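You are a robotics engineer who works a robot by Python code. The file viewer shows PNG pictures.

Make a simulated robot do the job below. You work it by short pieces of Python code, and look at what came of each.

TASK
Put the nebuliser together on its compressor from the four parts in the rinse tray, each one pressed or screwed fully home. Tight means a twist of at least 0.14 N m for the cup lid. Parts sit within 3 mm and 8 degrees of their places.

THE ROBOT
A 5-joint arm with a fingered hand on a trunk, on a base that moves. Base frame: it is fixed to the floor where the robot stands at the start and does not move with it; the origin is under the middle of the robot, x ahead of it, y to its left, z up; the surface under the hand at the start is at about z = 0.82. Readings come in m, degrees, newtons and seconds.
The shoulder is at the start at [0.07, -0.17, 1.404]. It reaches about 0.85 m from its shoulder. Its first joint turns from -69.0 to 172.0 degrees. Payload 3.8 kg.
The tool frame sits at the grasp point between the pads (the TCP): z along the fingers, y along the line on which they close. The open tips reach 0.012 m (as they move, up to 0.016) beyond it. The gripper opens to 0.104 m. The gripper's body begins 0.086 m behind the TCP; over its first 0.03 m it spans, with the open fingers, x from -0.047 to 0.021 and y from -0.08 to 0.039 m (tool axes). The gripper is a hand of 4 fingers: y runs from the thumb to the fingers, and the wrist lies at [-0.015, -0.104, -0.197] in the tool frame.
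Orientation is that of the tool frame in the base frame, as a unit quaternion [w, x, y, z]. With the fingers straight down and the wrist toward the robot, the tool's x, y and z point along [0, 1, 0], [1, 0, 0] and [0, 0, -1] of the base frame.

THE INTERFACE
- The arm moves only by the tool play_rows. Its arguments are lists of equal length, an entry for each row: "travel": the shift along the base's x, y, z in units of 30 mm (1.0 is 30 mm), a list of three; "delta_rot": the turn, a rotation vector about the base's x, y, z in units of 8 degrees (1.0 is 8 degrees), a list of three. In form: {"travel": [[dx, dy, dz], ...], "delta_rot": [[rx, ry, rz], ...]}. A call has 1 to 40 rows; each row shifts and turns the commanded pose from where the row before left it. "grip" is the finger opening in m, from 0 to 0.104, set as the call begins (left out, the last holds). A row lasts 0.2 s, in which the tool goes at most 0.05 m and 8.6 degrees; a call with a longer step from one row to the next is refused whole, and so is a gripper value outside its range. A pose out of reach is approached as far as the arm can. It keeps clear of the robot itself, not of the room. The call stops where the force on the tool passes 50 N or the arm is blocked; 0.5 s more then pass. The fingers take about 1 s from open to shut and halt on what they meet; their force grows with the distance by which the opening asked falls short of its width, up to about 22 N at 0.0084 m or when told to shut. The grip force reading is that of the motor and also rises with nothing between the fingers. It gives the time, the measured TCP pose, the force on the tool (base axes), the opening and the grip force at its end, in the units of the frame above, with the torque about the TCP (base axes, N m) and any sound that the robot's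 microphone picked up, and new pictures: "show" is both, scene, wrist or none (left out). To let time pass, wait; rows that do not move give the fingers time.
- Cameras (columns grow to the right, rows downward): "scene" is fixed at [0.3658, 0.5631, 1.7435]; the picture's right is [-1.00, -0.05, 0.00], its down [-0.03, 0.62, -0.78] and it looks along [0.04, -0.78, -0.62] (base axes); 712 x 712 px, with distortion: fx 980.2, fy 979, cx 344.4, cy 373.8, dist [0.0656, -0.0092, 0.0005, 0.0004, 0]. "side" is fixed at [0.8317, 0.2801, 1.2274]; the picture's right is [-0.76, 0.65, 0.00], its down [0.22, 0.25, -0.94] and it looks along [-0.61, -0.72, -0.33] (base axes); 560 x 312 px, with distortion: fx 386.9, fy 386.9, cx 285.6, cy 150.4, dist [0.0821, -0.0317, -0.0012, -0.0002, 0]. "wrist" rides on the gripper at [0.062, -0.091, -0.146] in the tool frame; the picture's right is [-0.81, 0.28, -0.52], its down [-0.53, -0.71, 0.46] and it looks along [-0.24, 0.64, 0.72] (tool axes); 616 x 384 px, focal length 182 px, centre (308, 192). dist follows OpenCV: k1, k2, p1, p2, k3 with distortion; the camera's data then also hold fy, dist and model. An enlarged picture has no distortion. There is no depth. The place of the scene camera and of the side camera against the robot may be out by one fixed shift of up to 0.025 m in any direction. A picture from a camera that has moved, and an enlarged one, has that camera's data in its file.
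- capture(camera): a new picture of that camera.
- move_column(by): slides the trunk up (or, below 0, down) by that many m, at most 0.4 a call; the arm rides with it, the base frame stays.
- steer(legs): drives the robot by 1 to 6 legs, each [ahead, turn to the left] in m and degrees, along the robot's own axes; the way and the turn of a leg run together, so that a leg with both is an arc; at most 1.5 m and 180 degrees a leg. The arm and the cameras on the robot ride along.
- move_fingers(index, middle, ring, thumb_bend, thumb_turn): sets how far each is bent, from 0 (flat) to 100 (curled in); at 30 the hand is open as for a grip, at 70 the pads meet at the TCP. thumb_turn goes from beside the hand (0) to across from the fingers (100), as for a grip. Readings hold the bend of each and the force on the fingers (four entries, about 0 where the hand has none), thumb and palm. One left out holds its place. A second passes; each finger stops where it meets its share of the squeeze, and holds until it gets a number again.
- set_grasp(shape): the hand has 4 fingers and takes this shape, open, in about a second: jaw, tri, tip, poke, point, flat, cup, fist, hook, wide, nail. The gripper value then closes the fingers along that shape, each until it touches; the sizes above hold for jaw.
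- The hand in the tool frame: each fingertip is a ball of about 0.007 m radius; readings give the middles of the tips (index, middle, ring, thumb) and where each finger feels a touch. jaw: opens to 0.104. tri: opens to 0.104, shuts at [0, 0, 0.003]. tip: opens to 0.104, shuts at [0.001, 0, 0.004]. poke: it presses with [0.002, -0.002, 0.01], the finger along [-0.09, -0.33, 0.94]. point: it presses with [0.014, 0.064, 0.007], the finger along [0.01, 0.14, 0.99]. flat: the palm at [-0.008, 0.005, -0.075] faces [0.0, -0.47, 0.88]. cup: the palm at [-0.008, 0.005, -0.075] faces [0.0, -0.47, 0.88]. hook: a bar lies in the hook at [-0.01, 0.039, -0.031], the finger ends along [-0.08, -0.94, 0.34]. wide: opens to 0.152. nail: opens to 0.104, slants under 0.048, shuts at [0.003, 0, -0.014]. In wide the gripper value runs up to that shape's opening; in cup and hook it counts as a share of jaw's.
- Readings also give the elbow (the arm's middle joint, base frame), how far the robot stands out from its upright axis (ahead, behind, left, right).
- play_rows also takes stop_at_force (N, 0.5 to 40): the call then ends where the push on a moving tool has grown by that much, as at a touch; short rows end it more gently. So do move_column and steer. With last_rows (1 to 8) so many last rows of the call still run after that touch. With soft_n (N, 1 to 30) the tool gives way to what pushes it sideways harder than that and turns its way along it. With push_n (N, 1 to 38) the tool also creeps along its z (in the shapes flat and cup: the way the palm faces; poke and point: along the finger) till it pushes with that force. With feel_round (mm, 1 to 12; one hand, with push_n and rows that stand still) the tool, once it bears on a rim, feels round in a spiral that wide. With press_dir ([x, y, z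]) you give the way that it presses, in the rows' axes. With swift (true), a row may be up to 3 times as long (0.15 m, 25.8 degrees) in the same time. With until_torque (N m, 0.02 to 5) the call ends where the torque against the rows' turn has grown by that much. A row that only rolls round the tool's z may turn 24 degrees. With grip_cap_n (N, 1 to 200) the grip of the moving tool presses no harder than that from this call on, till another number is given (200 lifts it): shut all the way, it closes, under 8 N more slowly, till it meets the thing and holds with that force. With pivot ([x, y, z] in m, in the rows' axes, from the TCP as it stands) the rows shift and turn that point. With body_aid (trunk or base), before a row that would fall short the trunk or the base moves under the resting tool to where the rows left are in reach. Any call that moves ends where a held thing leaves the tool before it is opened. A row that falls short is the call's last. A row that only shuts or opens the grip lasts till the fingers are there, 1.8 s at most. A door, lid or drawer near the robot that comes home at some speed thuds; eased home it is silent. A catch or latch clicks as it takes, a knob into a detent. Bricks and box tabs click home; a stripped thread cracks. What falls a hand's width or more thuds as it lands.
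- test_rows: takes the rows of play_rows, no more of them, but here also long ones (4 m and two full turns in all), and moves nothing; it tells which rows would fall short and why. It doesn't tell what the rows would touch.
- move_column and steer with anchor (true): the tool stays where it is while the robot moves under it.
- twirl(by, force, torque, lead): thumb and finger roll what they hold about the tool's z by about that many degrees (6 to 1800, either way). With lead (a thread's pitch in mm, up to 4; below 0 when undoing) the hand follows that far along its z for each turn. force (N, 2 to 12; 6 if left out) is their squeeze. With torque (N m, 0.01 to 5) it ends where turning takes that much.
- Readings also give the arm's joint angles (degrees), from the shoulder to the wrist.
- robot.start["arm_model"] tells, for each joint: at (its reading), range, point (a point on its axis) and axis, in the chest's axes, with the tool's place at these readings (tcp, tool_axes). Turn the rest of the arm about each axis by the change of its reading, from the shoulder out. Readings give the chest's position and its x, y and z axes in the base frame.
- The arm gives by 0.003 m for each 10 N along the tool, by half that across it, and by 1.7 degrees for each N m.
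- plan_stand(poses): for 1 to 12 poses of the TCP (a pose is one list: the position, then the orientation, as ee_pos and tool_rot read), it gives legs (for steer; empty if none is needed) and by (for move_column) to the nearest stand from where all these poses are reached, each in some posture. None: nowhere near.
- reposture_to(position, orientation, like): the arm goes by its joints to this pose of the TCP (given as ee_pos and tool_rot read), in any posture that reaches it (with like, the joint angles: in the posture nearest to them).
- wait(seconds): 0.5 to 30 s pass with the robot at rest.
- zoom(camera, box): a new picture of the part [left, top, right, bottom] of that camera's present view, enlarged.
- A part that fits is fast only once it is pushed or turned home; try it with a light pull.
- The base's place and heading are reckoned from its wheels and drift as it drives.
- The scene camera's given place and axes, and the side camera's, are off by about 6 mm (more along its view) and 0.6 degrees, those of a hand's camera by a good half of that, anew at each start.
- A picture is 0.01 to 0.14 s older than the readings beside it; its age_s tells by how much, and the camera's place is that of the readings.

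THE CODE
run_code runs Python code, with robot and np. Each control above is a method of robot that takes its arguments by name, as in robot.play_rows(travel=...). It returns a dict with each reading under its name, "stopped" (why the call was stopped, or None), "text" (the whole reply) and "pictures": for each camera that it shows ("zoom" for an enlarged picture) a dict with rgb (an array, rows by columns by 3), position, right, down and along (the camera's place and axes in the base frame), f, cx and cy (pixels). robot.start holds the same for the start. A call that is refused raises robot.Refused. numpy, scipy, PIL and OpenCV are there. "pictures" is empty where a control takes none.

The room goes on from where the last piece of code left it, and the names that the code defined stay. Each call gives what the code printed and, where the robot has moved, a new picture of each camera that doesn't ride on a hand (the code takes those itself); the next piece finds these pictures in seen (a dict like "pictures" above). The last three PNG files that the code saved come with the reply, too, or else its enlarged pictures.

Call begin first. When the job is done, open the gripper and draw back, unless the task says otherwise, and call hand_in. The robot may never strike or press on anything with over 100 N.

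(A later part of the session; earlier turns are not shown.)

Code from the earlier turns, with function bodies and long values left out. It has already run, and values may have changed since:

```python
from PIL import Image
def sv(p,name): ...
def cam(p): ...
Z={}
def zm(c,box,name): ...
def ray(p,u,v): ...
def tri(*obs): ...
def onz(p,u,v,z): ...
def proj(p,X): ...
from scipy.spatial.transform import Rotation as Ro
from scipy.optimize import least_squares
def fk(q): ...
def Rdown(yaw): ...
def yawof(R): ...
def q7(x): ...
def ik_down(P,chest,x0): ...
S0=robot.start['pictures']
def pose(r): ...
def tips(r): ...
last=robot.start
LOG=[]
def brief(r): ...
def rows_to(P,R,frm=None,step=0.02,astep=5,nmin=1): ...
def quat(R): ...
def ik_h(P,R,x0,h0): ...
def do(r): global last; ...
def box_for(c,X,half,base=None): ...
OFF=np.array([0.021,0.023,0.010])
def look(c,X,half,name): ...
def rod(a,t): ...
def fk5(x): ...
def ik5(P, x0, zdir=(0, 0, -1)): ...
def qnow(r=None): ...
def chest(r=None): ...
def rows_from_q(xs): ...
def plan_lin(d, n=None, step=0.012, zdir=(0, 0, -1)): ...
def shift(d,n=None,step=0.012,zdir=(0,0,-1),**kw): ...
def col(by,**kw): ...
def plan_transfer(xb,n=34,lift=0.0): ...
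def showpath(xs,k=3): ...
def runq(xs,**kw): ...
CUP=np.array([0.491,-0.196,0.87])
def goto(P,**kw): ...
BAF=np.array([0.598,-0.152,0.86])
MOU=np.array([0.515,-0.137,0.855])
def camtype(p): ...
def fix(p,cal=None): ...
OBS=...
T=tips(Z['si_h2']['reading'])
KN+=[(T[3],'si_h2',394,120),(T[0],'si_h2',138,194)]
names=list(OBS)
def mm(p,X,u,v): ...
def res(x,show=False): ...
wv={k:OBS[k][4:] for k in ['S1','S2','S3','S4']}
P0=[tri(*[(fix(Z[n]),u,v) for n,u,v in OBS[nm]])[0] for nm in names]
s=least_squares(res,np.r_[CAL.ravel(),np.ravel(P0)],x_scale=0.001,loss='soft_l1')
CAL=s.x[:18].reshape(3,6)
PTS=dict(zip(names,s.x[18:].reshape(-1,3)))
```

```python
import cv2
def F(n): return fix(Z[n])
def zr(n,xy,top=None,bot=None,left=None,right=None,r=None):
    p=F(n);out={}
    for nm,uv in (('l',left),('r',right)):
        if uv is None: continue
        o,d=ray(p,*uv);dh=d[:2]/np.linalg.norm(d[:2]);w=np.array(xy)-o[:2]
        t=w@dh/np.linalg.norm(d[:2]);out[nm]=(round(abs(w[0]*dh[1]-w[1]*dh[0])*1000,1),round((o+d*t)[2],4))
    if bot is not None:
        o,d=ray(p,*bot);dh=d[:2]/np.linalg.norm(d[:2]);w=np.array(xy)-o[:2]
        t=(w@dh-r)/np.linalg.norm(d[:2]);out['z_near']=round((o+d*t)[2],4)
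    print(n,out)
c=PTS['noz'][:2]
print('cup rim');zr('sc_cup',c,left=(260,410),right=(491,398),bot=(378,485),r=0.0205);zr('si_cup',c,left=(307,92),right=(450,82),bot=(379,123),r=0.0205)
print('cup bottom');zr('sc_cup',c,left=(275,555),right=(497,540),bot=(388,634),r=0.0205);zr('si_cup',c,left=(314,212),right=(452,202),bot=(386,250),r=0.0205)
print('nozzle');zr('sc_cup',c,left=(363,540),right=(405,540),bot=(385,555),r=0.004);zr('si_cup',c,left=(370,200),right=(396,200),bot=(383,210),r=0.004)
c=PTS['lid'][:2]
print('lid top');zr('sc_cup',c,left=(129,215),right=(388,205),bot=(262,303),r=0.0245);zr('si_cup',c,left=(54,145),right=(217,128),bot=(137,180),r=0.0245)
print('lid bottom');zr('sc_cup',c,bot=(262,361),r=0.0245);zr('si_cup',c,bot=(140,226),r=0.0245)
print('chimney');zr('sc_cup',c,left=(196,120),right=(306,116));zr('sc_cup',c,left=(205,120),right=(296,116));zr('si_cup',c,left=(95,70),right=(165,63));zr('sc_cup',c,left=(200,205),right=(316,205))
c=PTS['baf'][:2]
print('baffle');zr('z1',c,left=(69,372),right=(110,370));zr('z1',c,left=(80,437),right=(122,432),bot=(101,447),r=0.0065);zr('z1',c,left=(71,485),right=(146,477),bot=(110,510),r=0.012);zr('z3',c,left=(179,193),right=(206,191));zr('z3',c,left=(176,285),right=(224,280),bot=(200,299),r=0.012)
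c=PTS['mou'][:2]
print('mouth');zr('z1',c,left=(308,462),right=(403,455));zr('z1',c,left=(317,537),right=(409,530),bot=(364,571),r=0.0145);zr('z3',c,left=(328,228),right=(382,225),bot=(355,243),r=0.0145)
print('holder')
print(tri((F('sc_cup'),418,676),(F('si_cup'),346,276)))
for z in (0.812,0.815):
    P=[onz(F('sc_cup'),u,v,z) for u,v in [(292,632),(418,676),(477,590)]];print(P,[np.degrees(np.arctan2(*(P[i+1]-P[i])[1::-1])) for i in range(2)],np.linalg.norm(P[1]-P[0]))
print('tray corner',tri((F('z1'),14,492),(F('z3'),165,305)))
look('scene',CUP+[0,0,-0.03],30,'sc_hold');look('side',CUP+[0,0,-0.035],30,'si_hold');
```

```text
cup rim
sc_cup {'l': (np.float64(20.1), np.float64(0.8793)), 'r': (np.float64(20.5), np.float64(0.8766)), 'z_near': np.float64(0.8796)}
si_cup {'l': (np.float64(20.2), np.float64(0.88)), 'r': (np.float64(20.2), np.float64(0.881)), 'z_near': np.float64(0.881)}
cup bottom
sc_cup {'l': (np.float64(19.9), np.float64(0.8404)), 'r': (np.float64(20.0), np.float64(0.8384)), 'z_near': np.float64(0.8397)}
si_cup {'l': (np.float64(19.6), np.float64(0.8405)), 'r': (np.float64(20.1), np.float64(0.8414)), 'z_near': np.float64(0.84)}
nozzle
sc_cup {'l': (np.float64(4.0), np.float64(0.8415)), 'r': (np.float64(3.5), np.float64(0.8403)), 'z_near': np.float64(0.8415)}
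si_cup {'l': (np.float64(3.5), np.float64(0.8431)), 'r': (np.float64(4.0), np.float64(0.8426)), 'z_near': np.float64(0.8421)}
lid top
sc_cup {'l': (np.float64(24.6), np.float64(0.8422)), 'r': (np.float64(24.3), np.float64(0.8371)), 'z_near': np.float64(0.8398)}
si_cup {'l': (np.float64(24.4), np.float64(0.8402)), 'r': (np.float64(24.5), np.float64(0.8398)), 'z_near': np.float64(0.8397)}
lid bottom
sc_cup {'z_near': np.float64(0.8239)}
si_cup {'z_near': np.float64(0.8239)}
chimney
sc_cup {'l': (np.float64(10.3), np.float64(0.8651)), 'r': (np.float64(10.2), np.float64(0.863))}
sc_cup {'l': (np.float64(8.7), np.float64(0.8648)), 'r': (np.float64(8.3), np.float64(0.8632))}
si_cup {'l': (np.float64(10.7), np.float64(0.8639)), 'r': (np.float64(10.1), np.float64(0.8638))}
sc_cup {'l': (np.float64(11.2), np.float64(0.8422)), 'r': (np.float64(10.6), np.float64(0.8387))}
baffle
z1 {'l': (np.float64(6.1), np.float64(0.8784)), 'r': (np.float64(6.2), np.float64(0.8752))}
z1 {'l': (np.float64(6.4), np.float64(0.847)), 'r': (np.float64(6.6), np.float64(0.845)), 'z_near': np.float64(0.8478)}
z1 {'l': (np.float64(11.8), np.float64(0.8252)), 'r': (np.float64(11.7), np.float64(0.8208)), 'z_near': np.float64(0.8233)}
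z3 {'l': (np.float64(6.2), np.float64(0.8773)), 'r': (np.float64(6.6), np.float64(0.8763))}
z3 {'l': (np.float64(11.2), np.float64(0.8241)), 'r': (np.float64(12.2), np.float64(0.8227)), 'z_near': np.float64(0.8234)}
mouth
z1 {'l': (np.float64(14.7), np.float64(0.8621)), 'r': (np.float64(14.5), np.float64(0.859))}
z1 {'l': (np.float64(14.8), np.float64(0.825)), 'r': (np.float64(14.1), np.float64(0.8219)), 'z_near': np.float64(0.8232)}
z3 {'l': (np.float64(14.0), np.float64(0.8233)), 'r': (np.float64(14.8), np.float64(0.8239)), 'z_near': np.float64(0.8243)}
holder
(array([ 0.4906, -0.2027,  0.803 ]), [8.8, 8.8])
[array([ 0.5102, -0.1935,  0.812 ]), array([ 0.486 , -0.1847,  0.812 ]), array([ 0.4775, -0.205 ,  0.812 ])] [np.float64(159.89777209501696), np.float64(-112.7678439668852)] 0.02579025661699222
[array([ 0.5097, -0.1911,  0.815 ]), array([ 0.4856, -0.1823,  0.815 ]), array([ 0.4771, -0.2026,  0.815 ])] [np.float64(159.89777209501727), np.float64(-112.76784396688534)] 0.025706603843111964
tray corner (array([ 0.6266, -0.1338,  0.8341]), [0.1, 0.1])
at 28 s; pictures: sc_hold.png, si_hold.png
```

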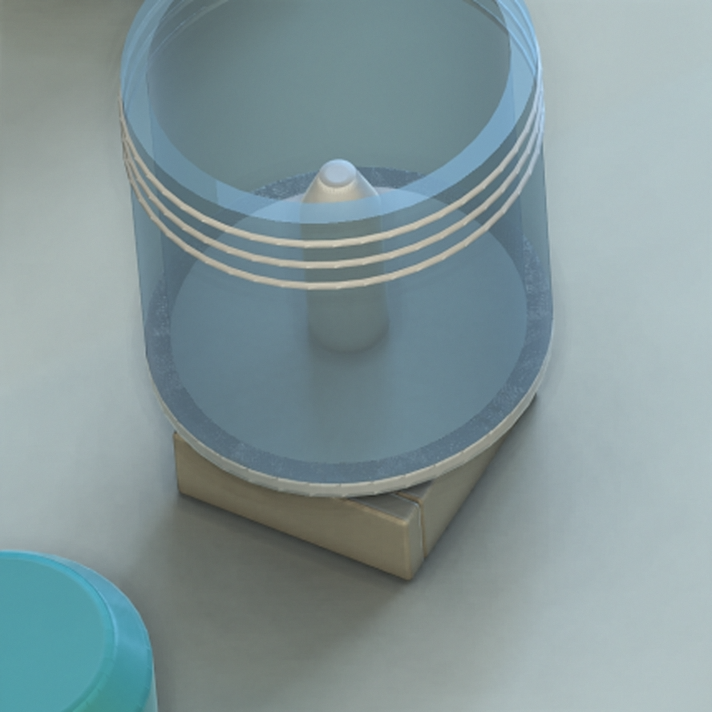

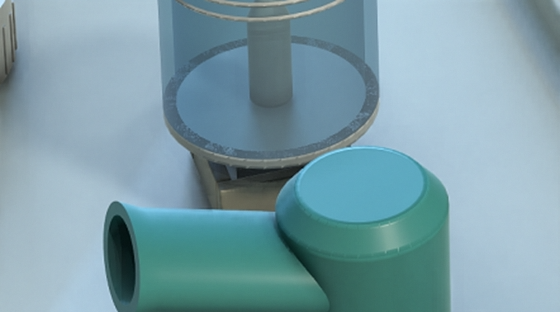

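```python
for z in (0.8235,):
    P=[onz(F('sc_hold'),u,v,z) for u,v in [(179,492),(412,581),(480,497)]];print(P,[np.degrees(np.arctan2(*(P[i+1]-P[i])[1::-1])) for i in range(2)],np.linalg.norm(P[1]-P[0]))
goto([0.4914,-0.1918,0.95])
def grip(w,n=1,**kw):
    r=robot.play_rows(travel=[[0,0,0]]*n,delta_rot=[[0,0,0]]*n,grip=w,**kw);do(r);print('   tips',r['fingertips'],'ff',r['finger forces'],'bend',r['bend']);return r
for sh in ['tip','tri','jaw']:
    do(robot.set_grasp(shape=sh));print(sh,last['fingertips'])
    for w in (0.06,0.04,0.012):
        grip(w)
        if w==0.04:
            p,_=pose(last);look('side',p+[0,0,0.02],70,'si_'+sh)
```

```text
[array([ 0.5083, -0.1845,  0.8235]), array([ 0.4841, -0.1748,  0.8235]), array([ 0.4786, -0.1855,  0.8235])] [np.float64(158.05226590527002), np.float64(-117.18534219733236)] 0.026125498092429266
t 30.5 p [ 0.4924 -0.1927  0.9507] yaw -6.0 tilt 0.2 F [-0.1, -0.2, 0.2] T [-0.04, 0.03, 0.0] w 0.1038 gf 0.1 q [0.5, 4.7, 99.9, -63.7, 7.5] chest 1.4645 stop None
t 31.4 p [ 0.4929 -0.1926  0.9503] yaw -6.0 tilt 0.3 F [0.8, -0.1, -0.1] T [0.0, 0.0, -0.02] w 0.1036 gf 0.0 q [0.6, 4.7, 99.8, -63.8, 7.5] chest 1.4642 stop None
tip [[0.0008, 0.057, 0.0027], [-0.0087, -0.0038, -0.0455], [-0.0257, -0.0078, -0.0512], [-0.0002, -0.0581, 0.0023]]
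t 32.8 p [ 0.4929 -0.1925  0.9503] yaw -6.0 tilt 0.3 F [-1.1, -0.1, 0.7] T [0.01, -0.02, -0.01] w 0.0584 gf 0.1 q [0.6, 4.7, 99.8, -63.8, 7.5] chest 1.4642 stop None
   tips [[0.0002, 0.0362, 0.0039], [-0.009, -0.0036, -0.0474], [-0.0253, -0.0061, -0.0561], [0.0003, -0.0381, 0.0034]] ff [0.0, 0.0, 0.1, 0.0, 0.0, 0.0] bend [47.0, 93.0, 95.0, 47.0, 100.0]
t 34.1 p [ 0.4929 -0.1926  0.9503] yaw -6.0 tilt 0.3 F [-0.2, -1.0, 0.3] T [0.0, 0.03, -0.01] w 0.0398 gf 0.1 q [0.6, 4.7, 99.8, -63.8, 7.5] chest 1.4642 stop None
   tips [[0.0011, 0.0267, 0.0038], [-0.009, -0.0036, -0.0474], [-0.0243, -0.0078, -0.0545], [0.0004, -0.0278, 0.0031]] ff [0.0, 0.1, 0.0, 0.0, 0.0, 0.0] bend [55.0, 93.0, 95.0, 55.0, 100.0]
t 35.6 p [ 0.4929 -0.1926  0.9503] yaw -6.0 tilt 0.3 F [1.0, 0.6, -0.8] T [0.04, 0.03, -0.02] w 0.0112 gf 0.0 q [0.6, 4.7, 99.8, -63.8, 7.5] chest 1.4642 stop None
   tips [[0.0009, 0.0111, 0.003], [-0.0092, -0.0039, -0.0478], [-0.0243, -0.0078, -0.0545], [0.0005, -0.0111, 0.0021]] ff [0.1, 0.1, 0.0, 0.1, 0.0, 0.0] bend [68.0, 93.0, 95.0, 66.0, 100.0]
t 36.5 p [ 0.4929 -0.1926  0.9502] yaw -6.0 tilt 0.3 F [0.4, 0.3, 0.1] T [0.0, 0.01, -0.02] w 0.0943 gf 0.0 q [0.6, 4.7, 99.8, -63.8, 7.5] chest 1.4642 stop None
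tri [[0.0081, 0.0566, 0.0036], [-0.0101, 0.055, 0.0046], [-0.0243, -0.0078, -0.0545], [0.0015, -0.0588, 0.0027]]
t 37.9 p [ 0.4929 -0.1926  0.9503] yaw -6.0 tilt 0.3 F [0.2, -0.2, 0.4] T [-0.04, -0.02, 0.02] w 0.0578 gf 0.2 q [0.6, 4.7, 99.8, -63.8, 7.5] chest 1.4642 stop None
   tips [[0.0081, 0.036, 0.0037], [-0.0092, 0.0373, 0.0043], [-0.0243, -0.0078, -0.0545], [0.0005, -0.0358, 0.0034]] ff [0.0, 0.1, 0.1, 0.0, 0.1, 0.0] bend [47.0, 47.0, 95.0, 49.0, 100.0]
t 39.2 p [ 0.4929 -0.1926  0.9503] yaw -6.0 tilt 0.3 F [0.6, 0.2, -0.2] T [0.01, -0.06, 0.02] w 0.037 gf 0.0 q [0.6, 4.7, 99.8, -63.8, 7.5] chest 1.4642 stop None
   tips [[0.0087, 0.0259, 0.0039], [-0.0102, 0.0262, 0.004], [-0.0251, -0.007, -0.0558], [0.0005, -0.0255, 0.0032]] ff [0.0, 0.0, 0.0, 0.0, 0.0, 0.0] bend [55.0, 56.0, 95.0, 56.0, 100.0]
t 40.5 p [ 0.4929 -0.1926  0.9503] yaw -6.0 tilt 0.3 F [-0.3, -0.5, -0.2] T [0.01, -0.01, -0.02] w 0.0108 gf 0.1 q [0.6, 4.7, 99.8, -63.8, 7.5] chest 1.4642 stop None
   tips [[0.008, 0.0084, 0.0033], [-0.009, 0.0091, 0.0021], [-0.0246, -0.0069, -0.058], [0.0007, -0.0047, 0.0002]] ff [0.0, 0.0, 0.1, 0.0, 0.0, 0.0] bend [70.0, 70.0, 97.0, 65.0, 100.0]
t 41.4 p [ 0.4929 -0.1926  0.9502] yaw -6.0 tilt 0.3 F [0.1, -0.5, -0.3] T [-0.03, -0.01, 0.02] w 0.099 gf 0.0 q [0.6, 4.7, 99.8, -63.8, 7.5] chest 1.4642 stop None
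jaw [[0.0052, 0.0573, 0.0025], [-0.0115, 0.0574, 0.0057], [-0.0273, 0.0537, 0.0016], [0.0005, -0.0587, 0.0023]]
t 42.7 p [ 0.4929 -0.1926  0.9503] yaw -6.0 tilt 0.3 F [0.7, -0.1, 0.1] T [0.03, -0.03, -0.02] w 0.0594 gf 0.0 q [0.6, 4.7, 99.8, -63.8, 7.5] chest 1.4642 stop None
   tips [[0.0058, 0.0372, 0.0036], [-0.0104, 0.0376, 0.0039], [-0.0273, 0.0359, 0.0005], [-0.0003, -0.0367, 0.0027]] ff [0.0, 0.0, 0.0, 0.0, 0.0, 0.1] bend [47.0, 47.0, 47.0, 48.0, 100.0]
t 44.0 p [ 0.4929 -0.1926  0.9503] yaw -6.0 tilt 0.3 F [0.7, -0.2, -0.2] T [0.04, -0.01, 0.0] w 0.0399 gf 0.0 q [0.6, 4.7, 99.8, -63.8, 7.5] chest 1.4642 stop None
   tips [[0.0055, 0.0269, 0.0042], [-0.011, 0.0271, 0.0044], [-0.0268, 0.0278, -0.0004], [0.0001, -0.0264, 0.0034]] ff [0.0, 0.1, 0.0, 0.0, 0.1, 0.1] bend [55.0, 55.0, 55.0, 55.0, 100.0]
t 45.4 p [ 0.4929 -0.1926  0.9503] yaw -6.0 tilt 0.3 F [-0.1, -0.3, -0.4] T [-0.02, -0.01, 0.0] w 0.012 gf 0.1 q [0.6, 4.7, 99.8, -63.8, 7.5] chest 1.4642 stop None
   tips [[0.0055, 0.0103, 0.0029], [-0.0103, 0.0115, 0.0022], [-0.0266, 0.013, 0.0014], [0.0011, -0.0074, 0.0007]] ff [0.1, 0.0, 0.0, 0.0, 0.0, 0.1] bend [70.0, 67.0, 65.0, 65.0, 100.0]
at 45 s; pictures: scene, side, si_tip.png, si_tri.png, si_jaw.png
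```

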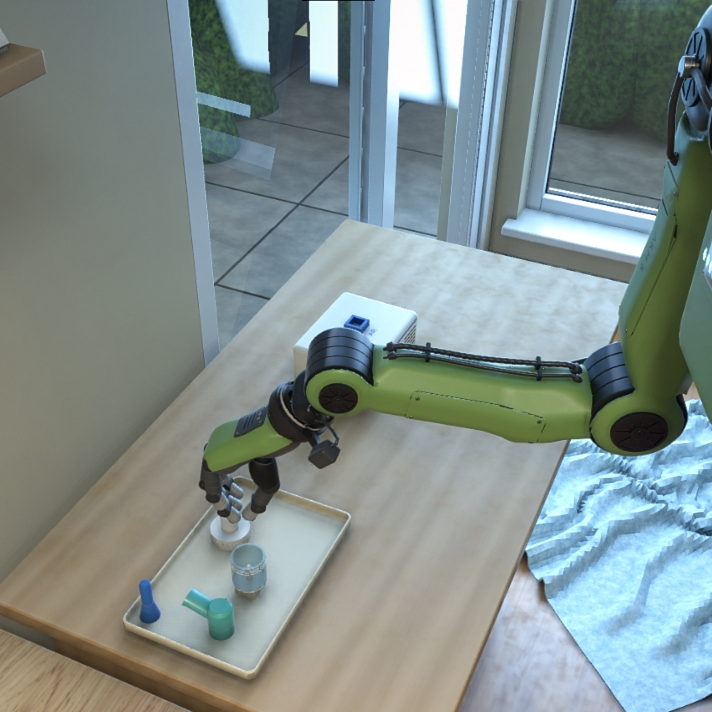

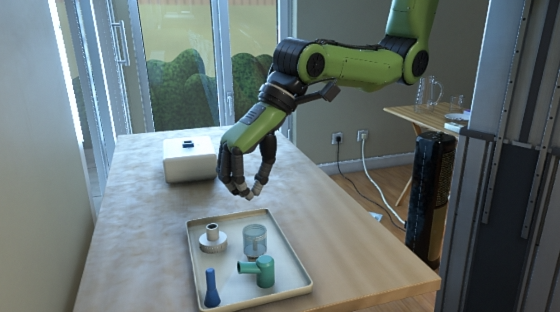

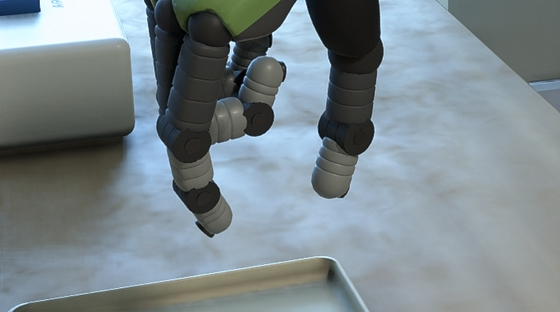

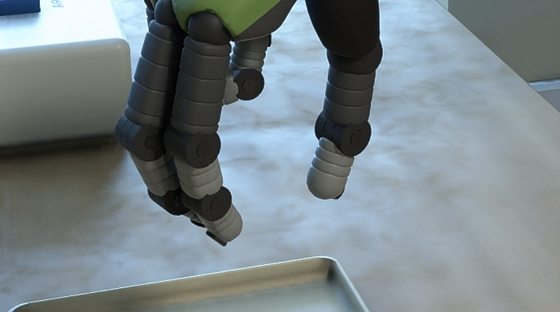

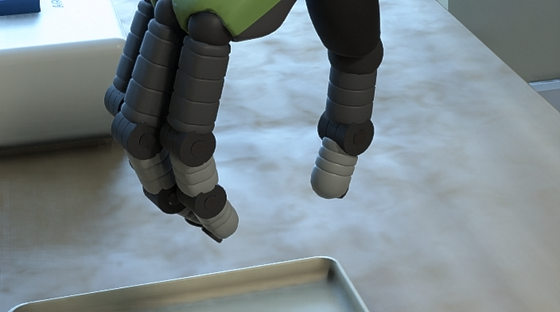

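```python
do(robot.set_grasp(shape='tri'));grip(0.064)
goto([0.4914,-0.1918,0.90])
goto([0.4914,-0.1918,0.861],step=0.006,stop_at_force=5)
def overlay(n,pts=(),circles=(),out=None,lines=()):
    p=F(n);im=np.ascontiguousarray(np.asarray(p['rgb']).astype('uint8')).copy()
    for X in pts:
        u,v=proj(p,X);cv2.drawMarker(im,(int(round(u)),int(round(v))),(255,0,0),cv2.MARKER_CROSS,10,1)
    for c,r in circles:
        a=np.linspace(0,2*np.pi,48,endpoint=False);P=np.array(c)+r*np.c_[np.cos(a),np.sin(a),0*a]
        for u,v in proj(p,P): cv2.circle(im,(int(round(u)),int(round(v))),1,(255,255,0),-1)
    for L in lines:
        cv2.polylines(im,[np.round(proj(p,np.array(L))).astype(np.int32)],True,(255,0,255),1)
    Image.fromarray(im).save((out or n)+'.png')
cc=np.r_[PTS['noz'][:2],0.880]
for c_,n,h in (('scene','a_sc',58),('side','a_si',46),('wrist','a_w',52)):
    look(c_,CUP,h,n);overlay(n,tips(last),[(cc,0.02)])
```

```text
t 46.2 p [ 0.4929 -0.1926  0.9503] yaw -6.0 tilt 0.3 F [-0.4, -0.2, -0.8] T [0.03, -0.02, -0.03] w 0.1014 gf 0.0 q [0.6, 4.7, 99.8, -63.8, 7.5] chest 1.4642 stop None
t 47.7 p [ 0.4929 -0.1926  0.9503] yaw -6.0 tilt 0.3 F [-0.3, 0.3, 0.6] T [-0.01, 0.0, -0.02] w 0.0648 gf 0.0 q [0.6, 4.7, 99.8, -63.8, 7.5] chest 1.4642 stop None
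   tips [[0.0096, 0.0384, 0.004], [-0.0076, 0.0387, 0.0037], [-0.0258, -0.0063, -0.0551], [0.0001, -0.0398, 0.0034]] ff [0.1, 0.0, 0.1, 0.0, 0.1, 0.0] bend [45.0, 46.0, 95.0, 45.0, 99.0]
t 49.1 p [ 0.492  -0.1904  0.9011] yaw -5.7 tilt 0.3 F [-0.3, 0.4, 1.0] T [0.02, -0.01, -0.02] w 0.0653 gf 0.0 q [0.3, 4.0, 89.9, -53.2, 7.2] chest 1.4642 stop None
t 51.2 p [ 0.4912 -0.1925  0.8623] yaw -5.3 tilt 0.4 F [-0.6, -1.1, 0.2] T [0.0, -0.01, 0.01] w 0.0653 gf 0.0 q [1.6, 3.8, 80.6, -45.7, 6.5] chest 1.4642 stop None
at 51 s; pictures: scene, side, a_sc.png, a_si.png, a_w.png
```

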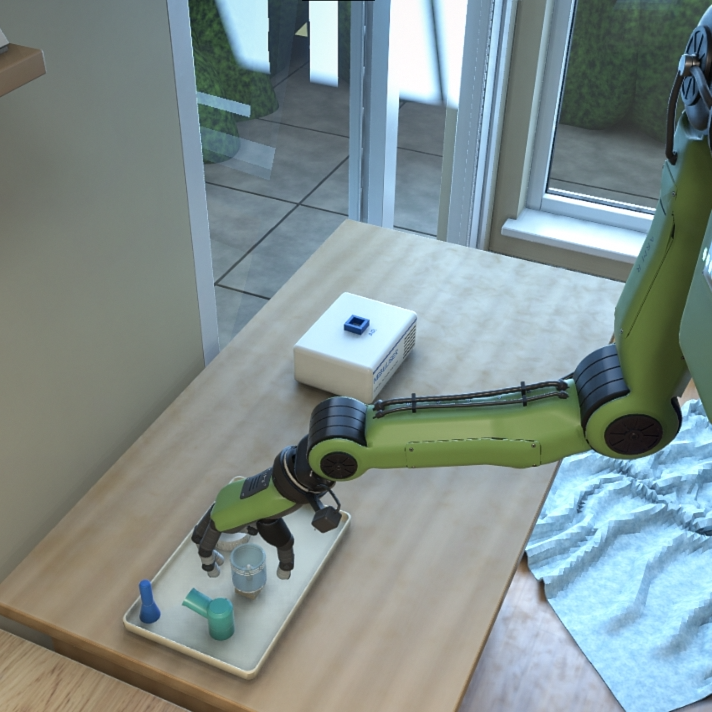

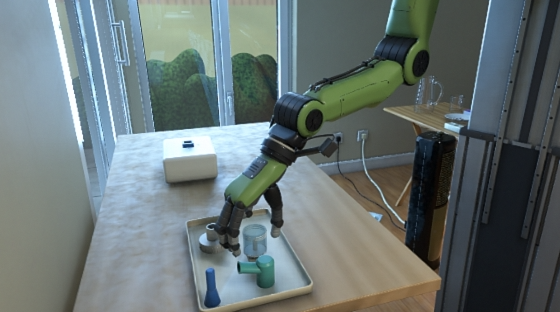

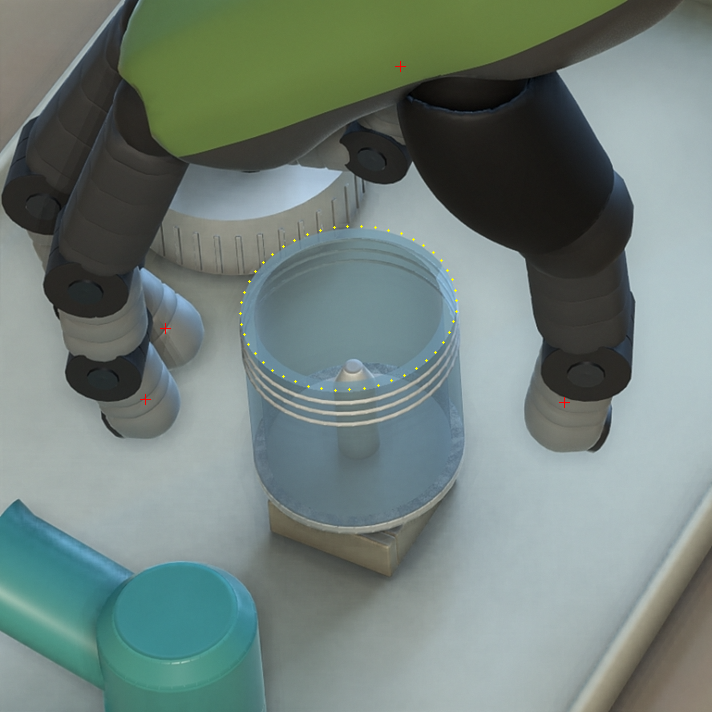

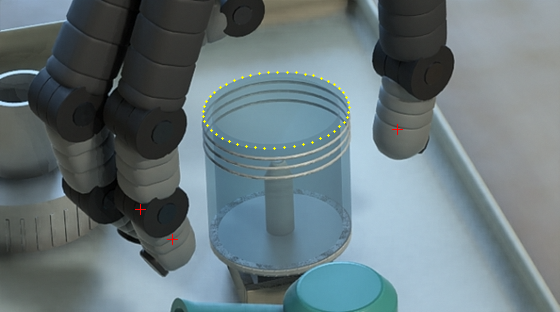

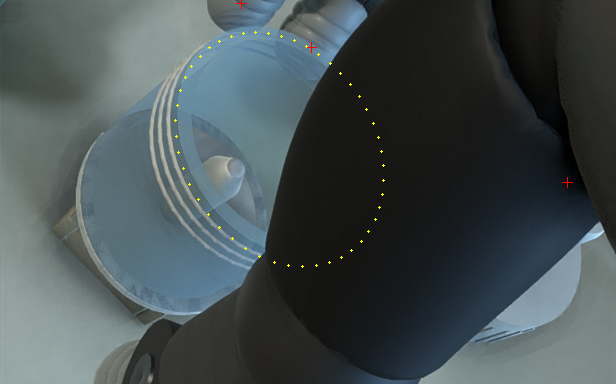

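```python
grip(0.046)
grip(0.0,n=3,grip_cap_n=14)
print(last['text'])
for c_,n,h in (('scene','a_sc',58),('side','a_si',46),('wrist','a_w',52)):
    look(c_,CUP,h,n);overlay(n,tips(last),[(cc,0.02)])
```

```text
t 52.5 p [ 0.4912 -0.1927  0.8625] yaw -5.4 tilt 0.4 F [-0.5, -0.7, 0.4] T [0.01, 0.01, -0.01] w 0.0454 gf 0.1 q [1.6, 3.8, 80.7, -45.8, 6.5] chest 1.4642 stop None
   tips [[0.0088, 0.0302, 0.003], [-0.0091, 0.0306, 0.0032], [-0.0258, -0.0063, -0.0551], [-0.0002, -0.0303, 0.0034]] ff [0.0, 0.0, 0.0, 0.1, 0.1, 0.0] bend [52.0, 52.0, 95.0, 53.0, 100.0]
t 54.2 p [ 0.4912 -0.1927  0.8624] yaw -5.4 tilt 0.4 F [0.7, -1.0, -0.3] T [0.02, -0.03, 0.0] w 0.0317 gf 14.1 q [1.6, 3.8, 80.7, -45.8, 6.5] chest 1.4642 stop None
   tips [[0.0088, 0.0232, 0.0036], [-0.0096, 0.0236, 0.0035], [-0.0258, -0.0062, -0.0627], [-0.0015, -0.0243, 0.0026]] ff [7.3, 5.8, 0.0, 0.1, 13.7, 0.0] bend [58.0, 58.0, 100.0, 58.0, 100.0]
time_s: 54.2
ee_pos: [0.4912, -0.1927, 0.8624]
tool_rot: [-0.003, 0.74, 0.673, -0.001]
wrist_force: [0.7, -1.0, -0.3]
mean force: [-0.02, 0.07, 0.19]
wrist_torque: [0.02, -0.03, 0.0]
gripper_width: 0.0317
finger_force: 14.1
shape: tri
bend: [58.0, 58.0, 100.0, 58.0, 100.0]
finger forces: [7.3, 5.8, 0.0, 0.1, 13.7, 0.0]
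fingertips: [[0.0088, 0.0232, 0.0036], [-0.0096, 0.0236, 0.0035], [-0.0258, -0.0062, -0.0627], [-0.0015, -0.0243, 0.0026]]
touch: [[0.0083, 0.0189, 0.0041], [-0.0072, 0.0191, 0.0043], -, [-0.0008, -0.0197, 0.0027]]
joint angles: [1.6, 3.8, 0.0, 80.7, 0.0, -45.8, 6.5]
elbow: [0.109, -0.1904, 1.1246]
joints allow a turn about the tool's z of: [0.0, 0.0]
trunk travel left (down, up): [-0.916, 0.024]
robot x, y, heading: [0.0032, 0.0023, -0.1]
stands out: [0.551, 0.272, 0.309, 0.309]
chest position: [-0.0005, 0.0007, 1.4642]
chest axes: [[1.0, 0.0, 0.0], [0.0, 1.0, 0.0002], [0.0, -0.0002, 1.0]]
at 54 s; pictures: scene, side, a_sc.png, a_si.png, a_w.png
```

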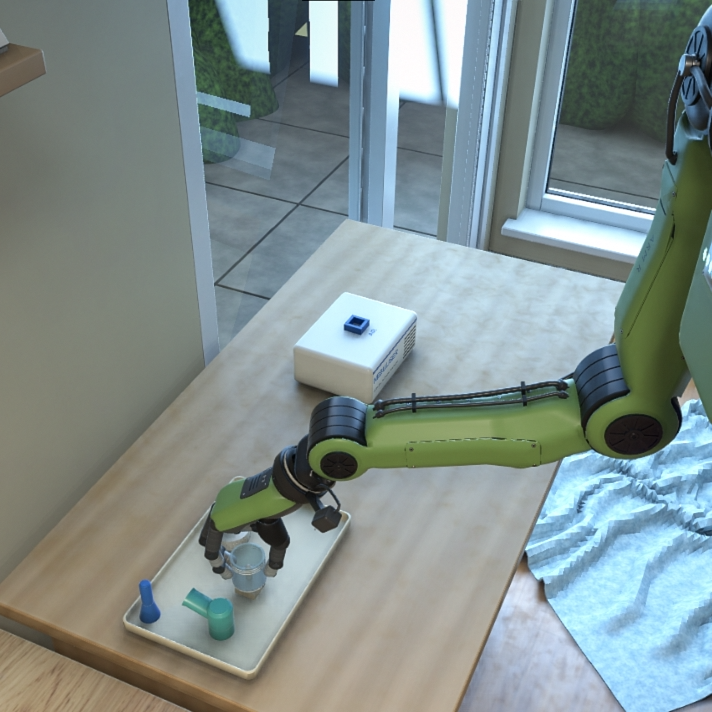

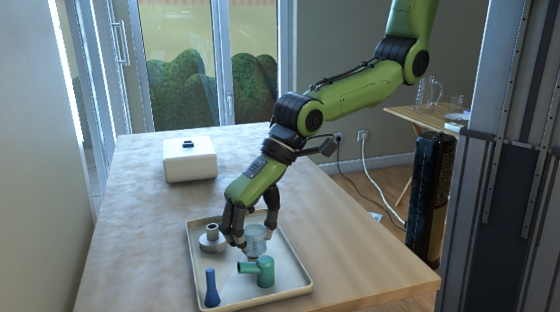

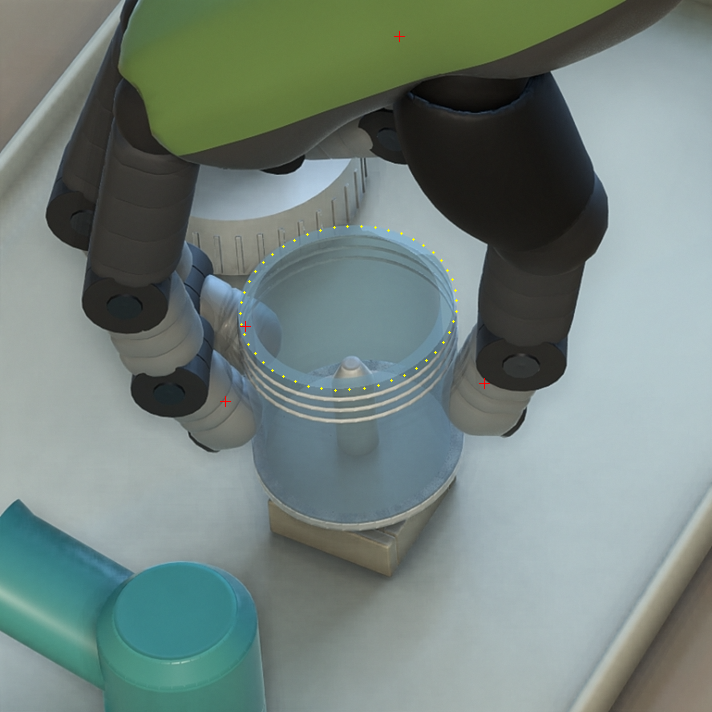

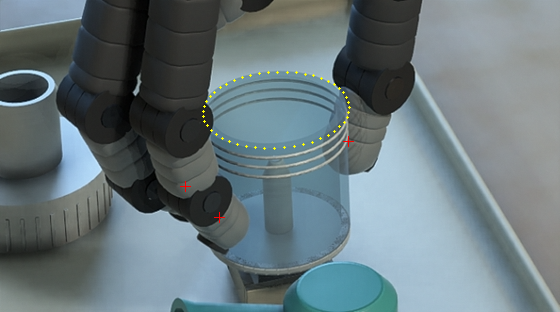

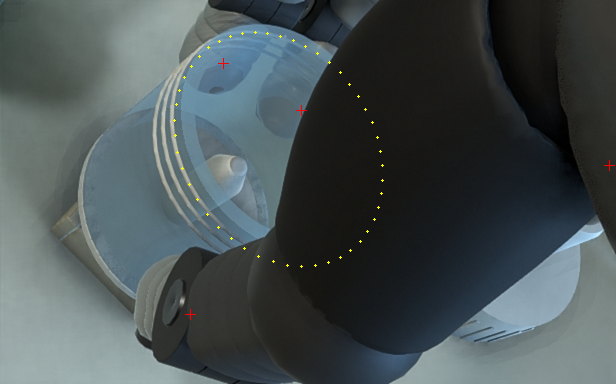

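```python
grip(0.0,n=3,grip_cap_n=20)
G_cup=pose(last)
shift([0,0,0.02],step=0.003,stop_at_force=8)
shift([0,0,0.05],step=0.008)
p,R=pose(last);foot=p+[0,0,-0.032]
for c_,n,h in (('scene','a_sc',45),('side','a_si',46),('wrist','a_w',52)):
    look(c_,foot,h,n)
```

```text
t 54.9 p [ 0.4912 -0.1927  0.8624] yaw -5.4 tilt 0.4 F [-0.3, 0.5, 0.3] T [0.0, 0.01, 0.0] w 0.0305 gf 19.8 q [1.6, 3.8, 80.7, -45.8, 6.5] chest 1.4642 stop None
   tips [[0.0088, 0.0232, 0.0036], [-0.0089, 0.0231, 0.0036], [-0.0247, -0.0042, -0.0662], [-0.0011, -0.0237, 0.0031]] ff [10.3, 8.6, 0.0, 0.0, 18.9, 0.0] bend [58.0, 58.0, 100.0, 58.0, 100.0]
t 56.8 p [ 0.4906 -0.1931  0.8798] yaw -5.4 tilt 0.3 F [-0.3, -0.5, -0.4] T [0.01, -0.04, 0.01] w 0.0304 gf 20.1 q [0.5, 4.1, 85.7, -49.2, 6.8] chest 1.4642 stop None
t 58.7 p [ 0.4908 -0.1923  0.9311] yaw -5.7 tilt 0.4 F [-0.4, -0.7, -0.8] T [-0.04, 0.02, 0.02] w 0.0306 gf 19.9 q [0.2, 4.5, 96.4, -60.0, 7.0] chest 1.4642 stop None
at 59 s; pictures: scene, side, a_sc.png, a_si.png, a_w.png
```

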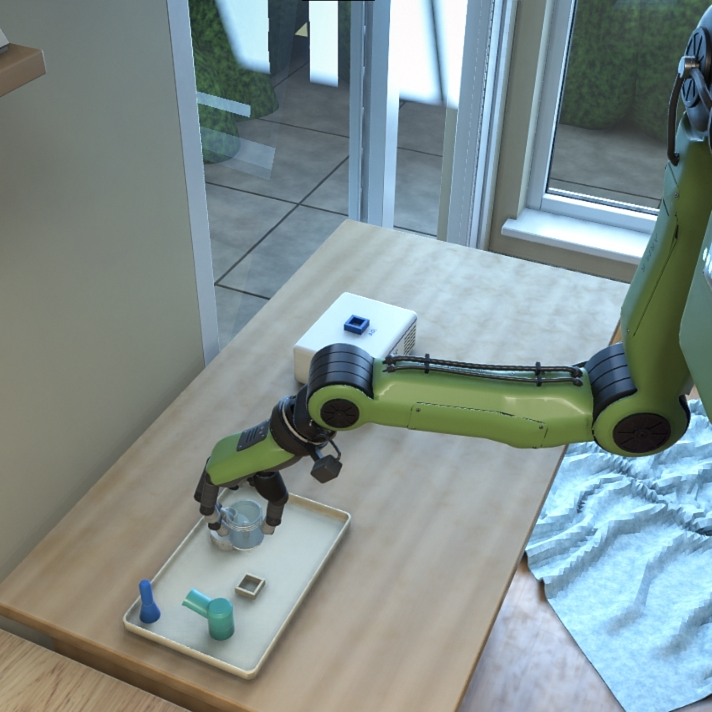

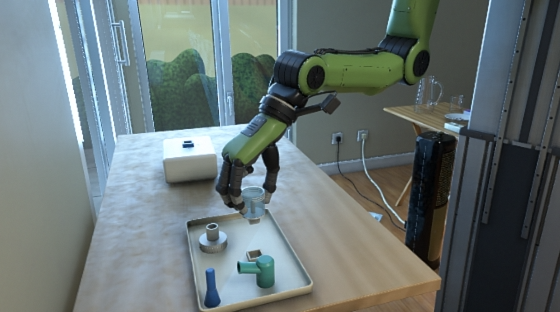

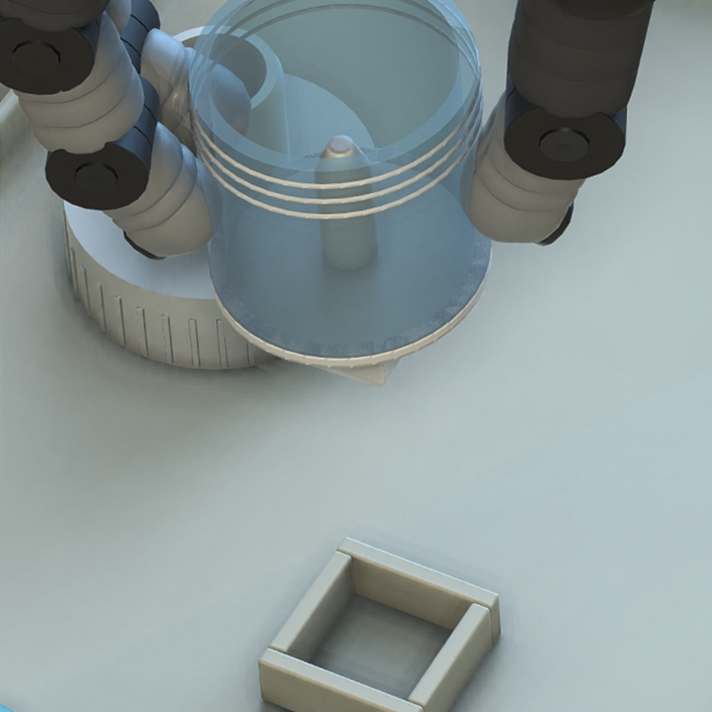

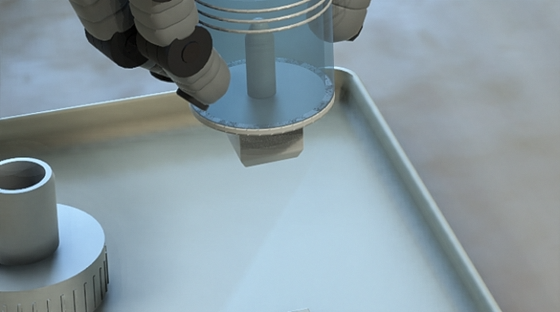

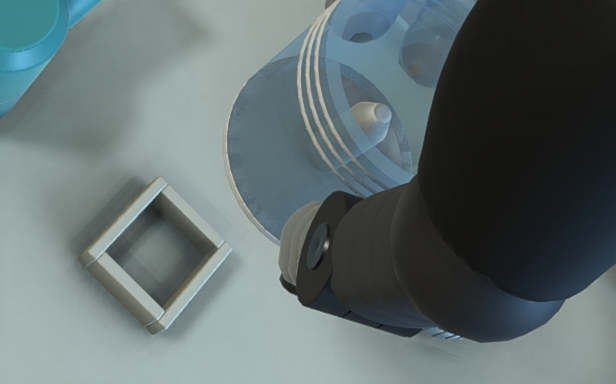

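```python
P=[onz(F('a_sc'),u,v,0.833) for u,v in [(260,659),(346,538),(499,596)]];print(P,[np.degrees(np.arctan2(*(P[i+1]-P[i])[1::-1])) for i in range(2)],np.linalg.norm(P[1]-P[0]))
nz=tri((F('a_sc'),340,145),(F('a_si'),258,19));print(nz,R.T@(nz[0]-p))
def sq(c,a,yaw):
    t=np.radians(yaw+45+90*np.arange(4));return np.array(c)+a/np.sqrt(2)*np.c_[np.cos(t),np.sin(t),0*t]
look('side',foot,22,'f_si');look('scene',foot,25,'f_sc');
```

```text
[array([ 0.508 , -0.1842,  0.833 ]), array([ 0.4982, -0.2077,  0.833 ]), array([ 0.4741, -0.1979,  0.833 ])] [np.float64(-112.62347166994103), np.float64(157.70102946513026)] 0.025499864556566398
(array([ 0.492 , -0.1936,  0.9337]), [0.3, 0.3]) [-0.0011  0.0013 -0.0026]
at 59 s; pictures: f_si.png, f_sc.png
```

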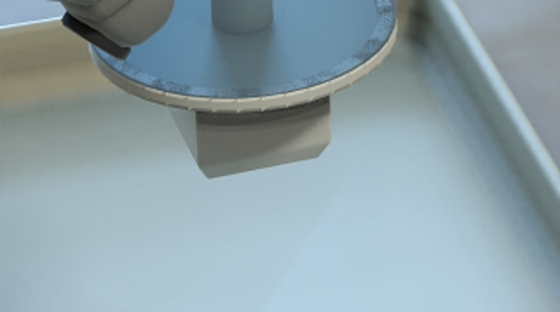

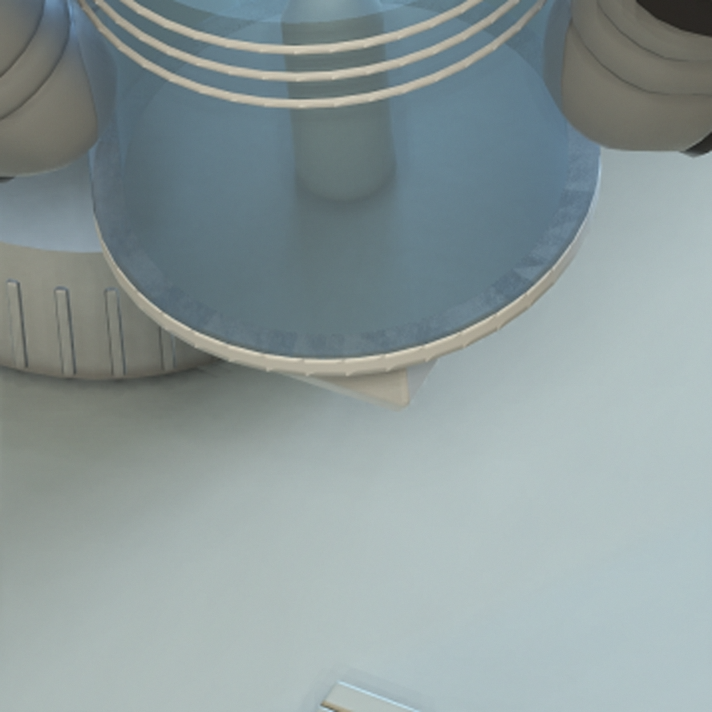

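```python
zb=nz[0][2]-0.040
A=[onz(F('f_si'),u,v,zb) for u,v in [(207,178),(319,156)]];print(A,np.degrees(np.arctan2(*(A[0]-A[1])[1::-1])),np.linalg.norm(A[0]-A[1]))
A=[onz(F('f_sc'),u,v,zb) for u,v in [(300,379),(405,407)]];print(A,np.degrees(np.arctan2(*(A[0]-A[1])[1::-1])))
print(tri((F('f_si'),319,156),(F('f_sc'),405,407)))
# vertical edges in the side view: left (168), middle (197), right (331)
def f(x):
    P=sq([x[0],x[1],zb+0.006],x[2],x[3]);u=np.sort(proj(F('f_si'),P)[:,0])
    return [u[0]-168,u[1]-197,u[3]-331,(x[1]-nz[0][1])*1e3+(x[0]-nz[0][0])*0.7e3]
s=least_squares(f,[0.492,-0.1936,0.018,-23],x_scale=[.001,.001,.001,1]);print(s.x,s.fun)
overlay('f_si',lines=[sq([s.x[0],s.x[1],zb+0.002],s.x[2],s.x[3])])
overlay('f_sc',lines=[sq([s.x[0],s.x[1],zb+0.002],s.x[2],s.x[3])])
SC=np.mean([PTS[k] for k in ['S1','S2','S3','S4']],0);print(SC)
```

```text
[array([ 0.5009, -0.1897,  0.8937]), array([ 0.4866, -0.1848,  0.8937])] -18.958385677416224 0.015146287230843443
[array([ 0.4954, -0.187 ,  0.8937]), array([ 0.4868, -0.1846,  0.8937])] -15.916158369055692
(array([ 0.4868, -0.1845,  0.8939]), [0.0, 0.0])
[  0.4915  -0.1932   0.0176 -23.1633] [ 0.  0.  0. -0.]
[ 0.3828 -0.6346  0.9004]
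at 59 s; pictures: f_si.png, f_sc.png
```

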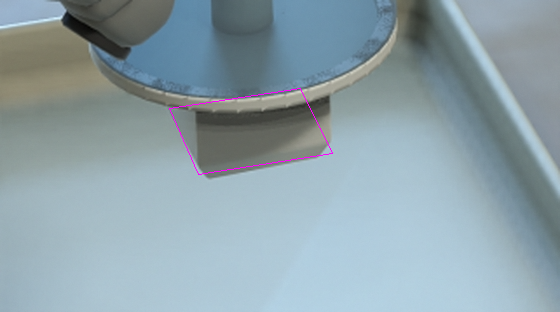

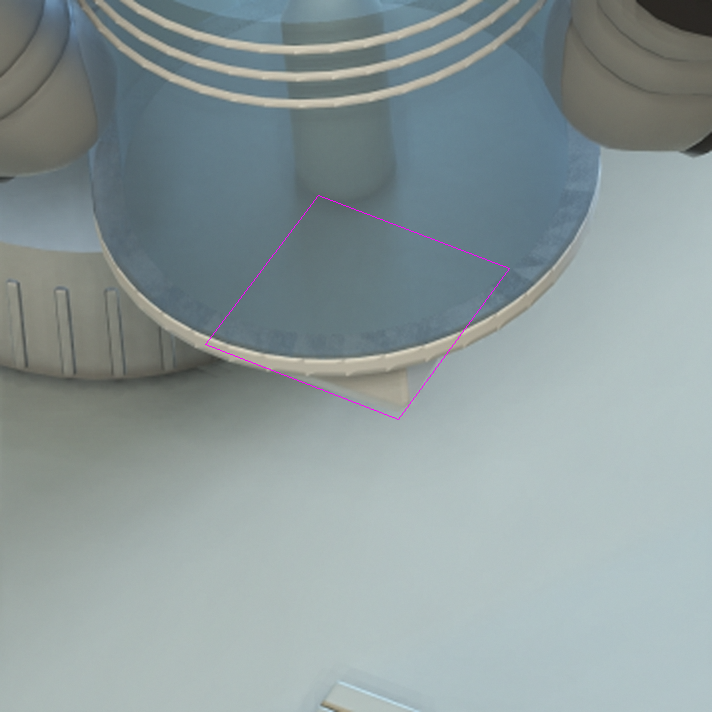

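```python
def solve_xy_yaw(xy,yaw,x0=(-55,97,70,12,105)):
    # joints with the fingers down, the TCP over xy and this yaw; the height is left to the trunk
    x=np.array(x0,float);Rt=Rdown(yaw)
    for it in range(100):
        p,R,J,_=fk5(x);e=np.r_[np.array(xy)-p[:2],0.2*Ro.from_matrix(Rt@R.T).as_rotvec()]
        dx=np.linalg.solve(np.r_[J[:2],0.2*J[3:]],e);dx*=min(1,0.1/max(np.abs(dx).max(),1e-9));x+=np.degrees(dx)
        if np.linalg.norm(e)<1e-7:break
    return x,fk5(x)[0]
xb,pb=solve_xy_yaw(SC[:2],-10.2);print(xb,pb)
shift([0,0,0.11],step=0.015)
xs=plan_transfer(xb);showpath(xs,6)
runq(xs)
```

```text
[-54.0894  96.0586  70.0163  13.8459 104.2787] [ 0.3828 -0.6346 -0.3998]
t 60.7 p [ 0.4907 -0.1922  1.0417] yaw -7.7 tilt 0.2 F [-0.6, -0.1, 0.5] T [0.0, 0.02, 0.02] w 0.0306 gf 20.3 q [3.8, 5.4, 115.0, -82.1, 9.3] chest 1.4642 stop None
[  4.   5. 115. -82.   9.] [ 0.4902 -0.1903  1.042 ] yaw -8 tilt 0 elb [ 0.12 -0.2   1.13]
[ -0.  17. 117. -78.  22.] [ 0.4801 -0.2696  1.045 ] yaw -17 tilt 6 elb [ 0.1  -0.27  1.14]
[ -8.  34. 115. -68.  40.] [ 0.465  -0.3697  1.0492] yaw -24 tilt 13 elb [ 0.06 -0.36  1.18]
[-19.  54. 109. -50.  60.] [ 0.4489 -0.4663  1.054 ] yaw -24 tilt 19 elb [ 0.03 -0.44  1.27]
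[-32.  73.  98. -29.  80.] [ 0.4338 -0.5399  1.0588] yaw -19 tilt 18 elb [ 0.04 -0.49  1.37]
[-45.  89.  84.  -5.  97.] [ 0.4153 -0.5903  1.0626] yaw -13 tilt 9 elb [ 0.09 -0.51  1.44]
max 22.177637755401925 3.12808458983562
t 67.9 p [ 0.3828 -0.6343  1.0631] yaw -10.4 tilt 0.3 F [-0.1, -0.6, 0.3] T [-0.01, 0.01, 0.0] w 0.0306 gf 20.0 q [-54.3, 96.2, 70.0, 14.0, 104.6] chest 1.4641 stop None
at 68 s; pictures: scene, side
```

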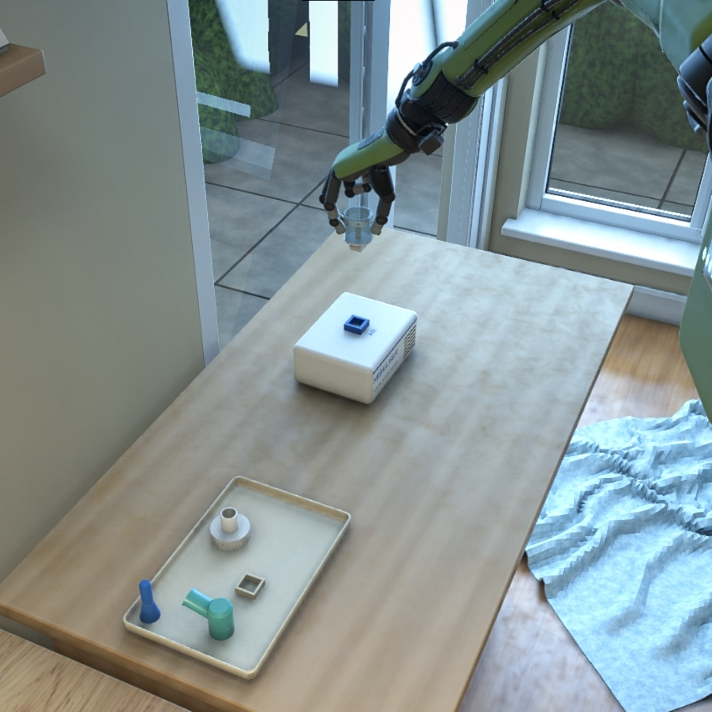

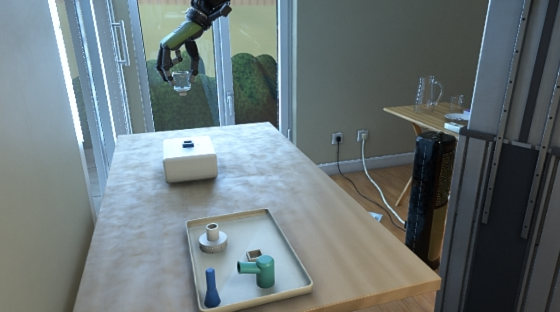

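```python
col(0.949-pose(last)[0][2])
for c_,n,h in (('wrist','a_w',52),('scene','a_sc',36),('side','a_si',28)):
    look(c_,SC+[0,0,0.02],h,n)
```

```text
t 69.8 p [ 0.3826 -0.6354  0.9498] yaw -10.4 tilt 0.3 F [0.5, -0.3, 0.5] T [-0.02, -0.01, 0.01] w 0.0303 gf 20.0 q [-54.4, 96.2, 70.0, 13.9, 104.6] chest 1.3513 stop None
at 70 s; pictures: scene, side, a_w.png, a_sc.png, a_si.png
```

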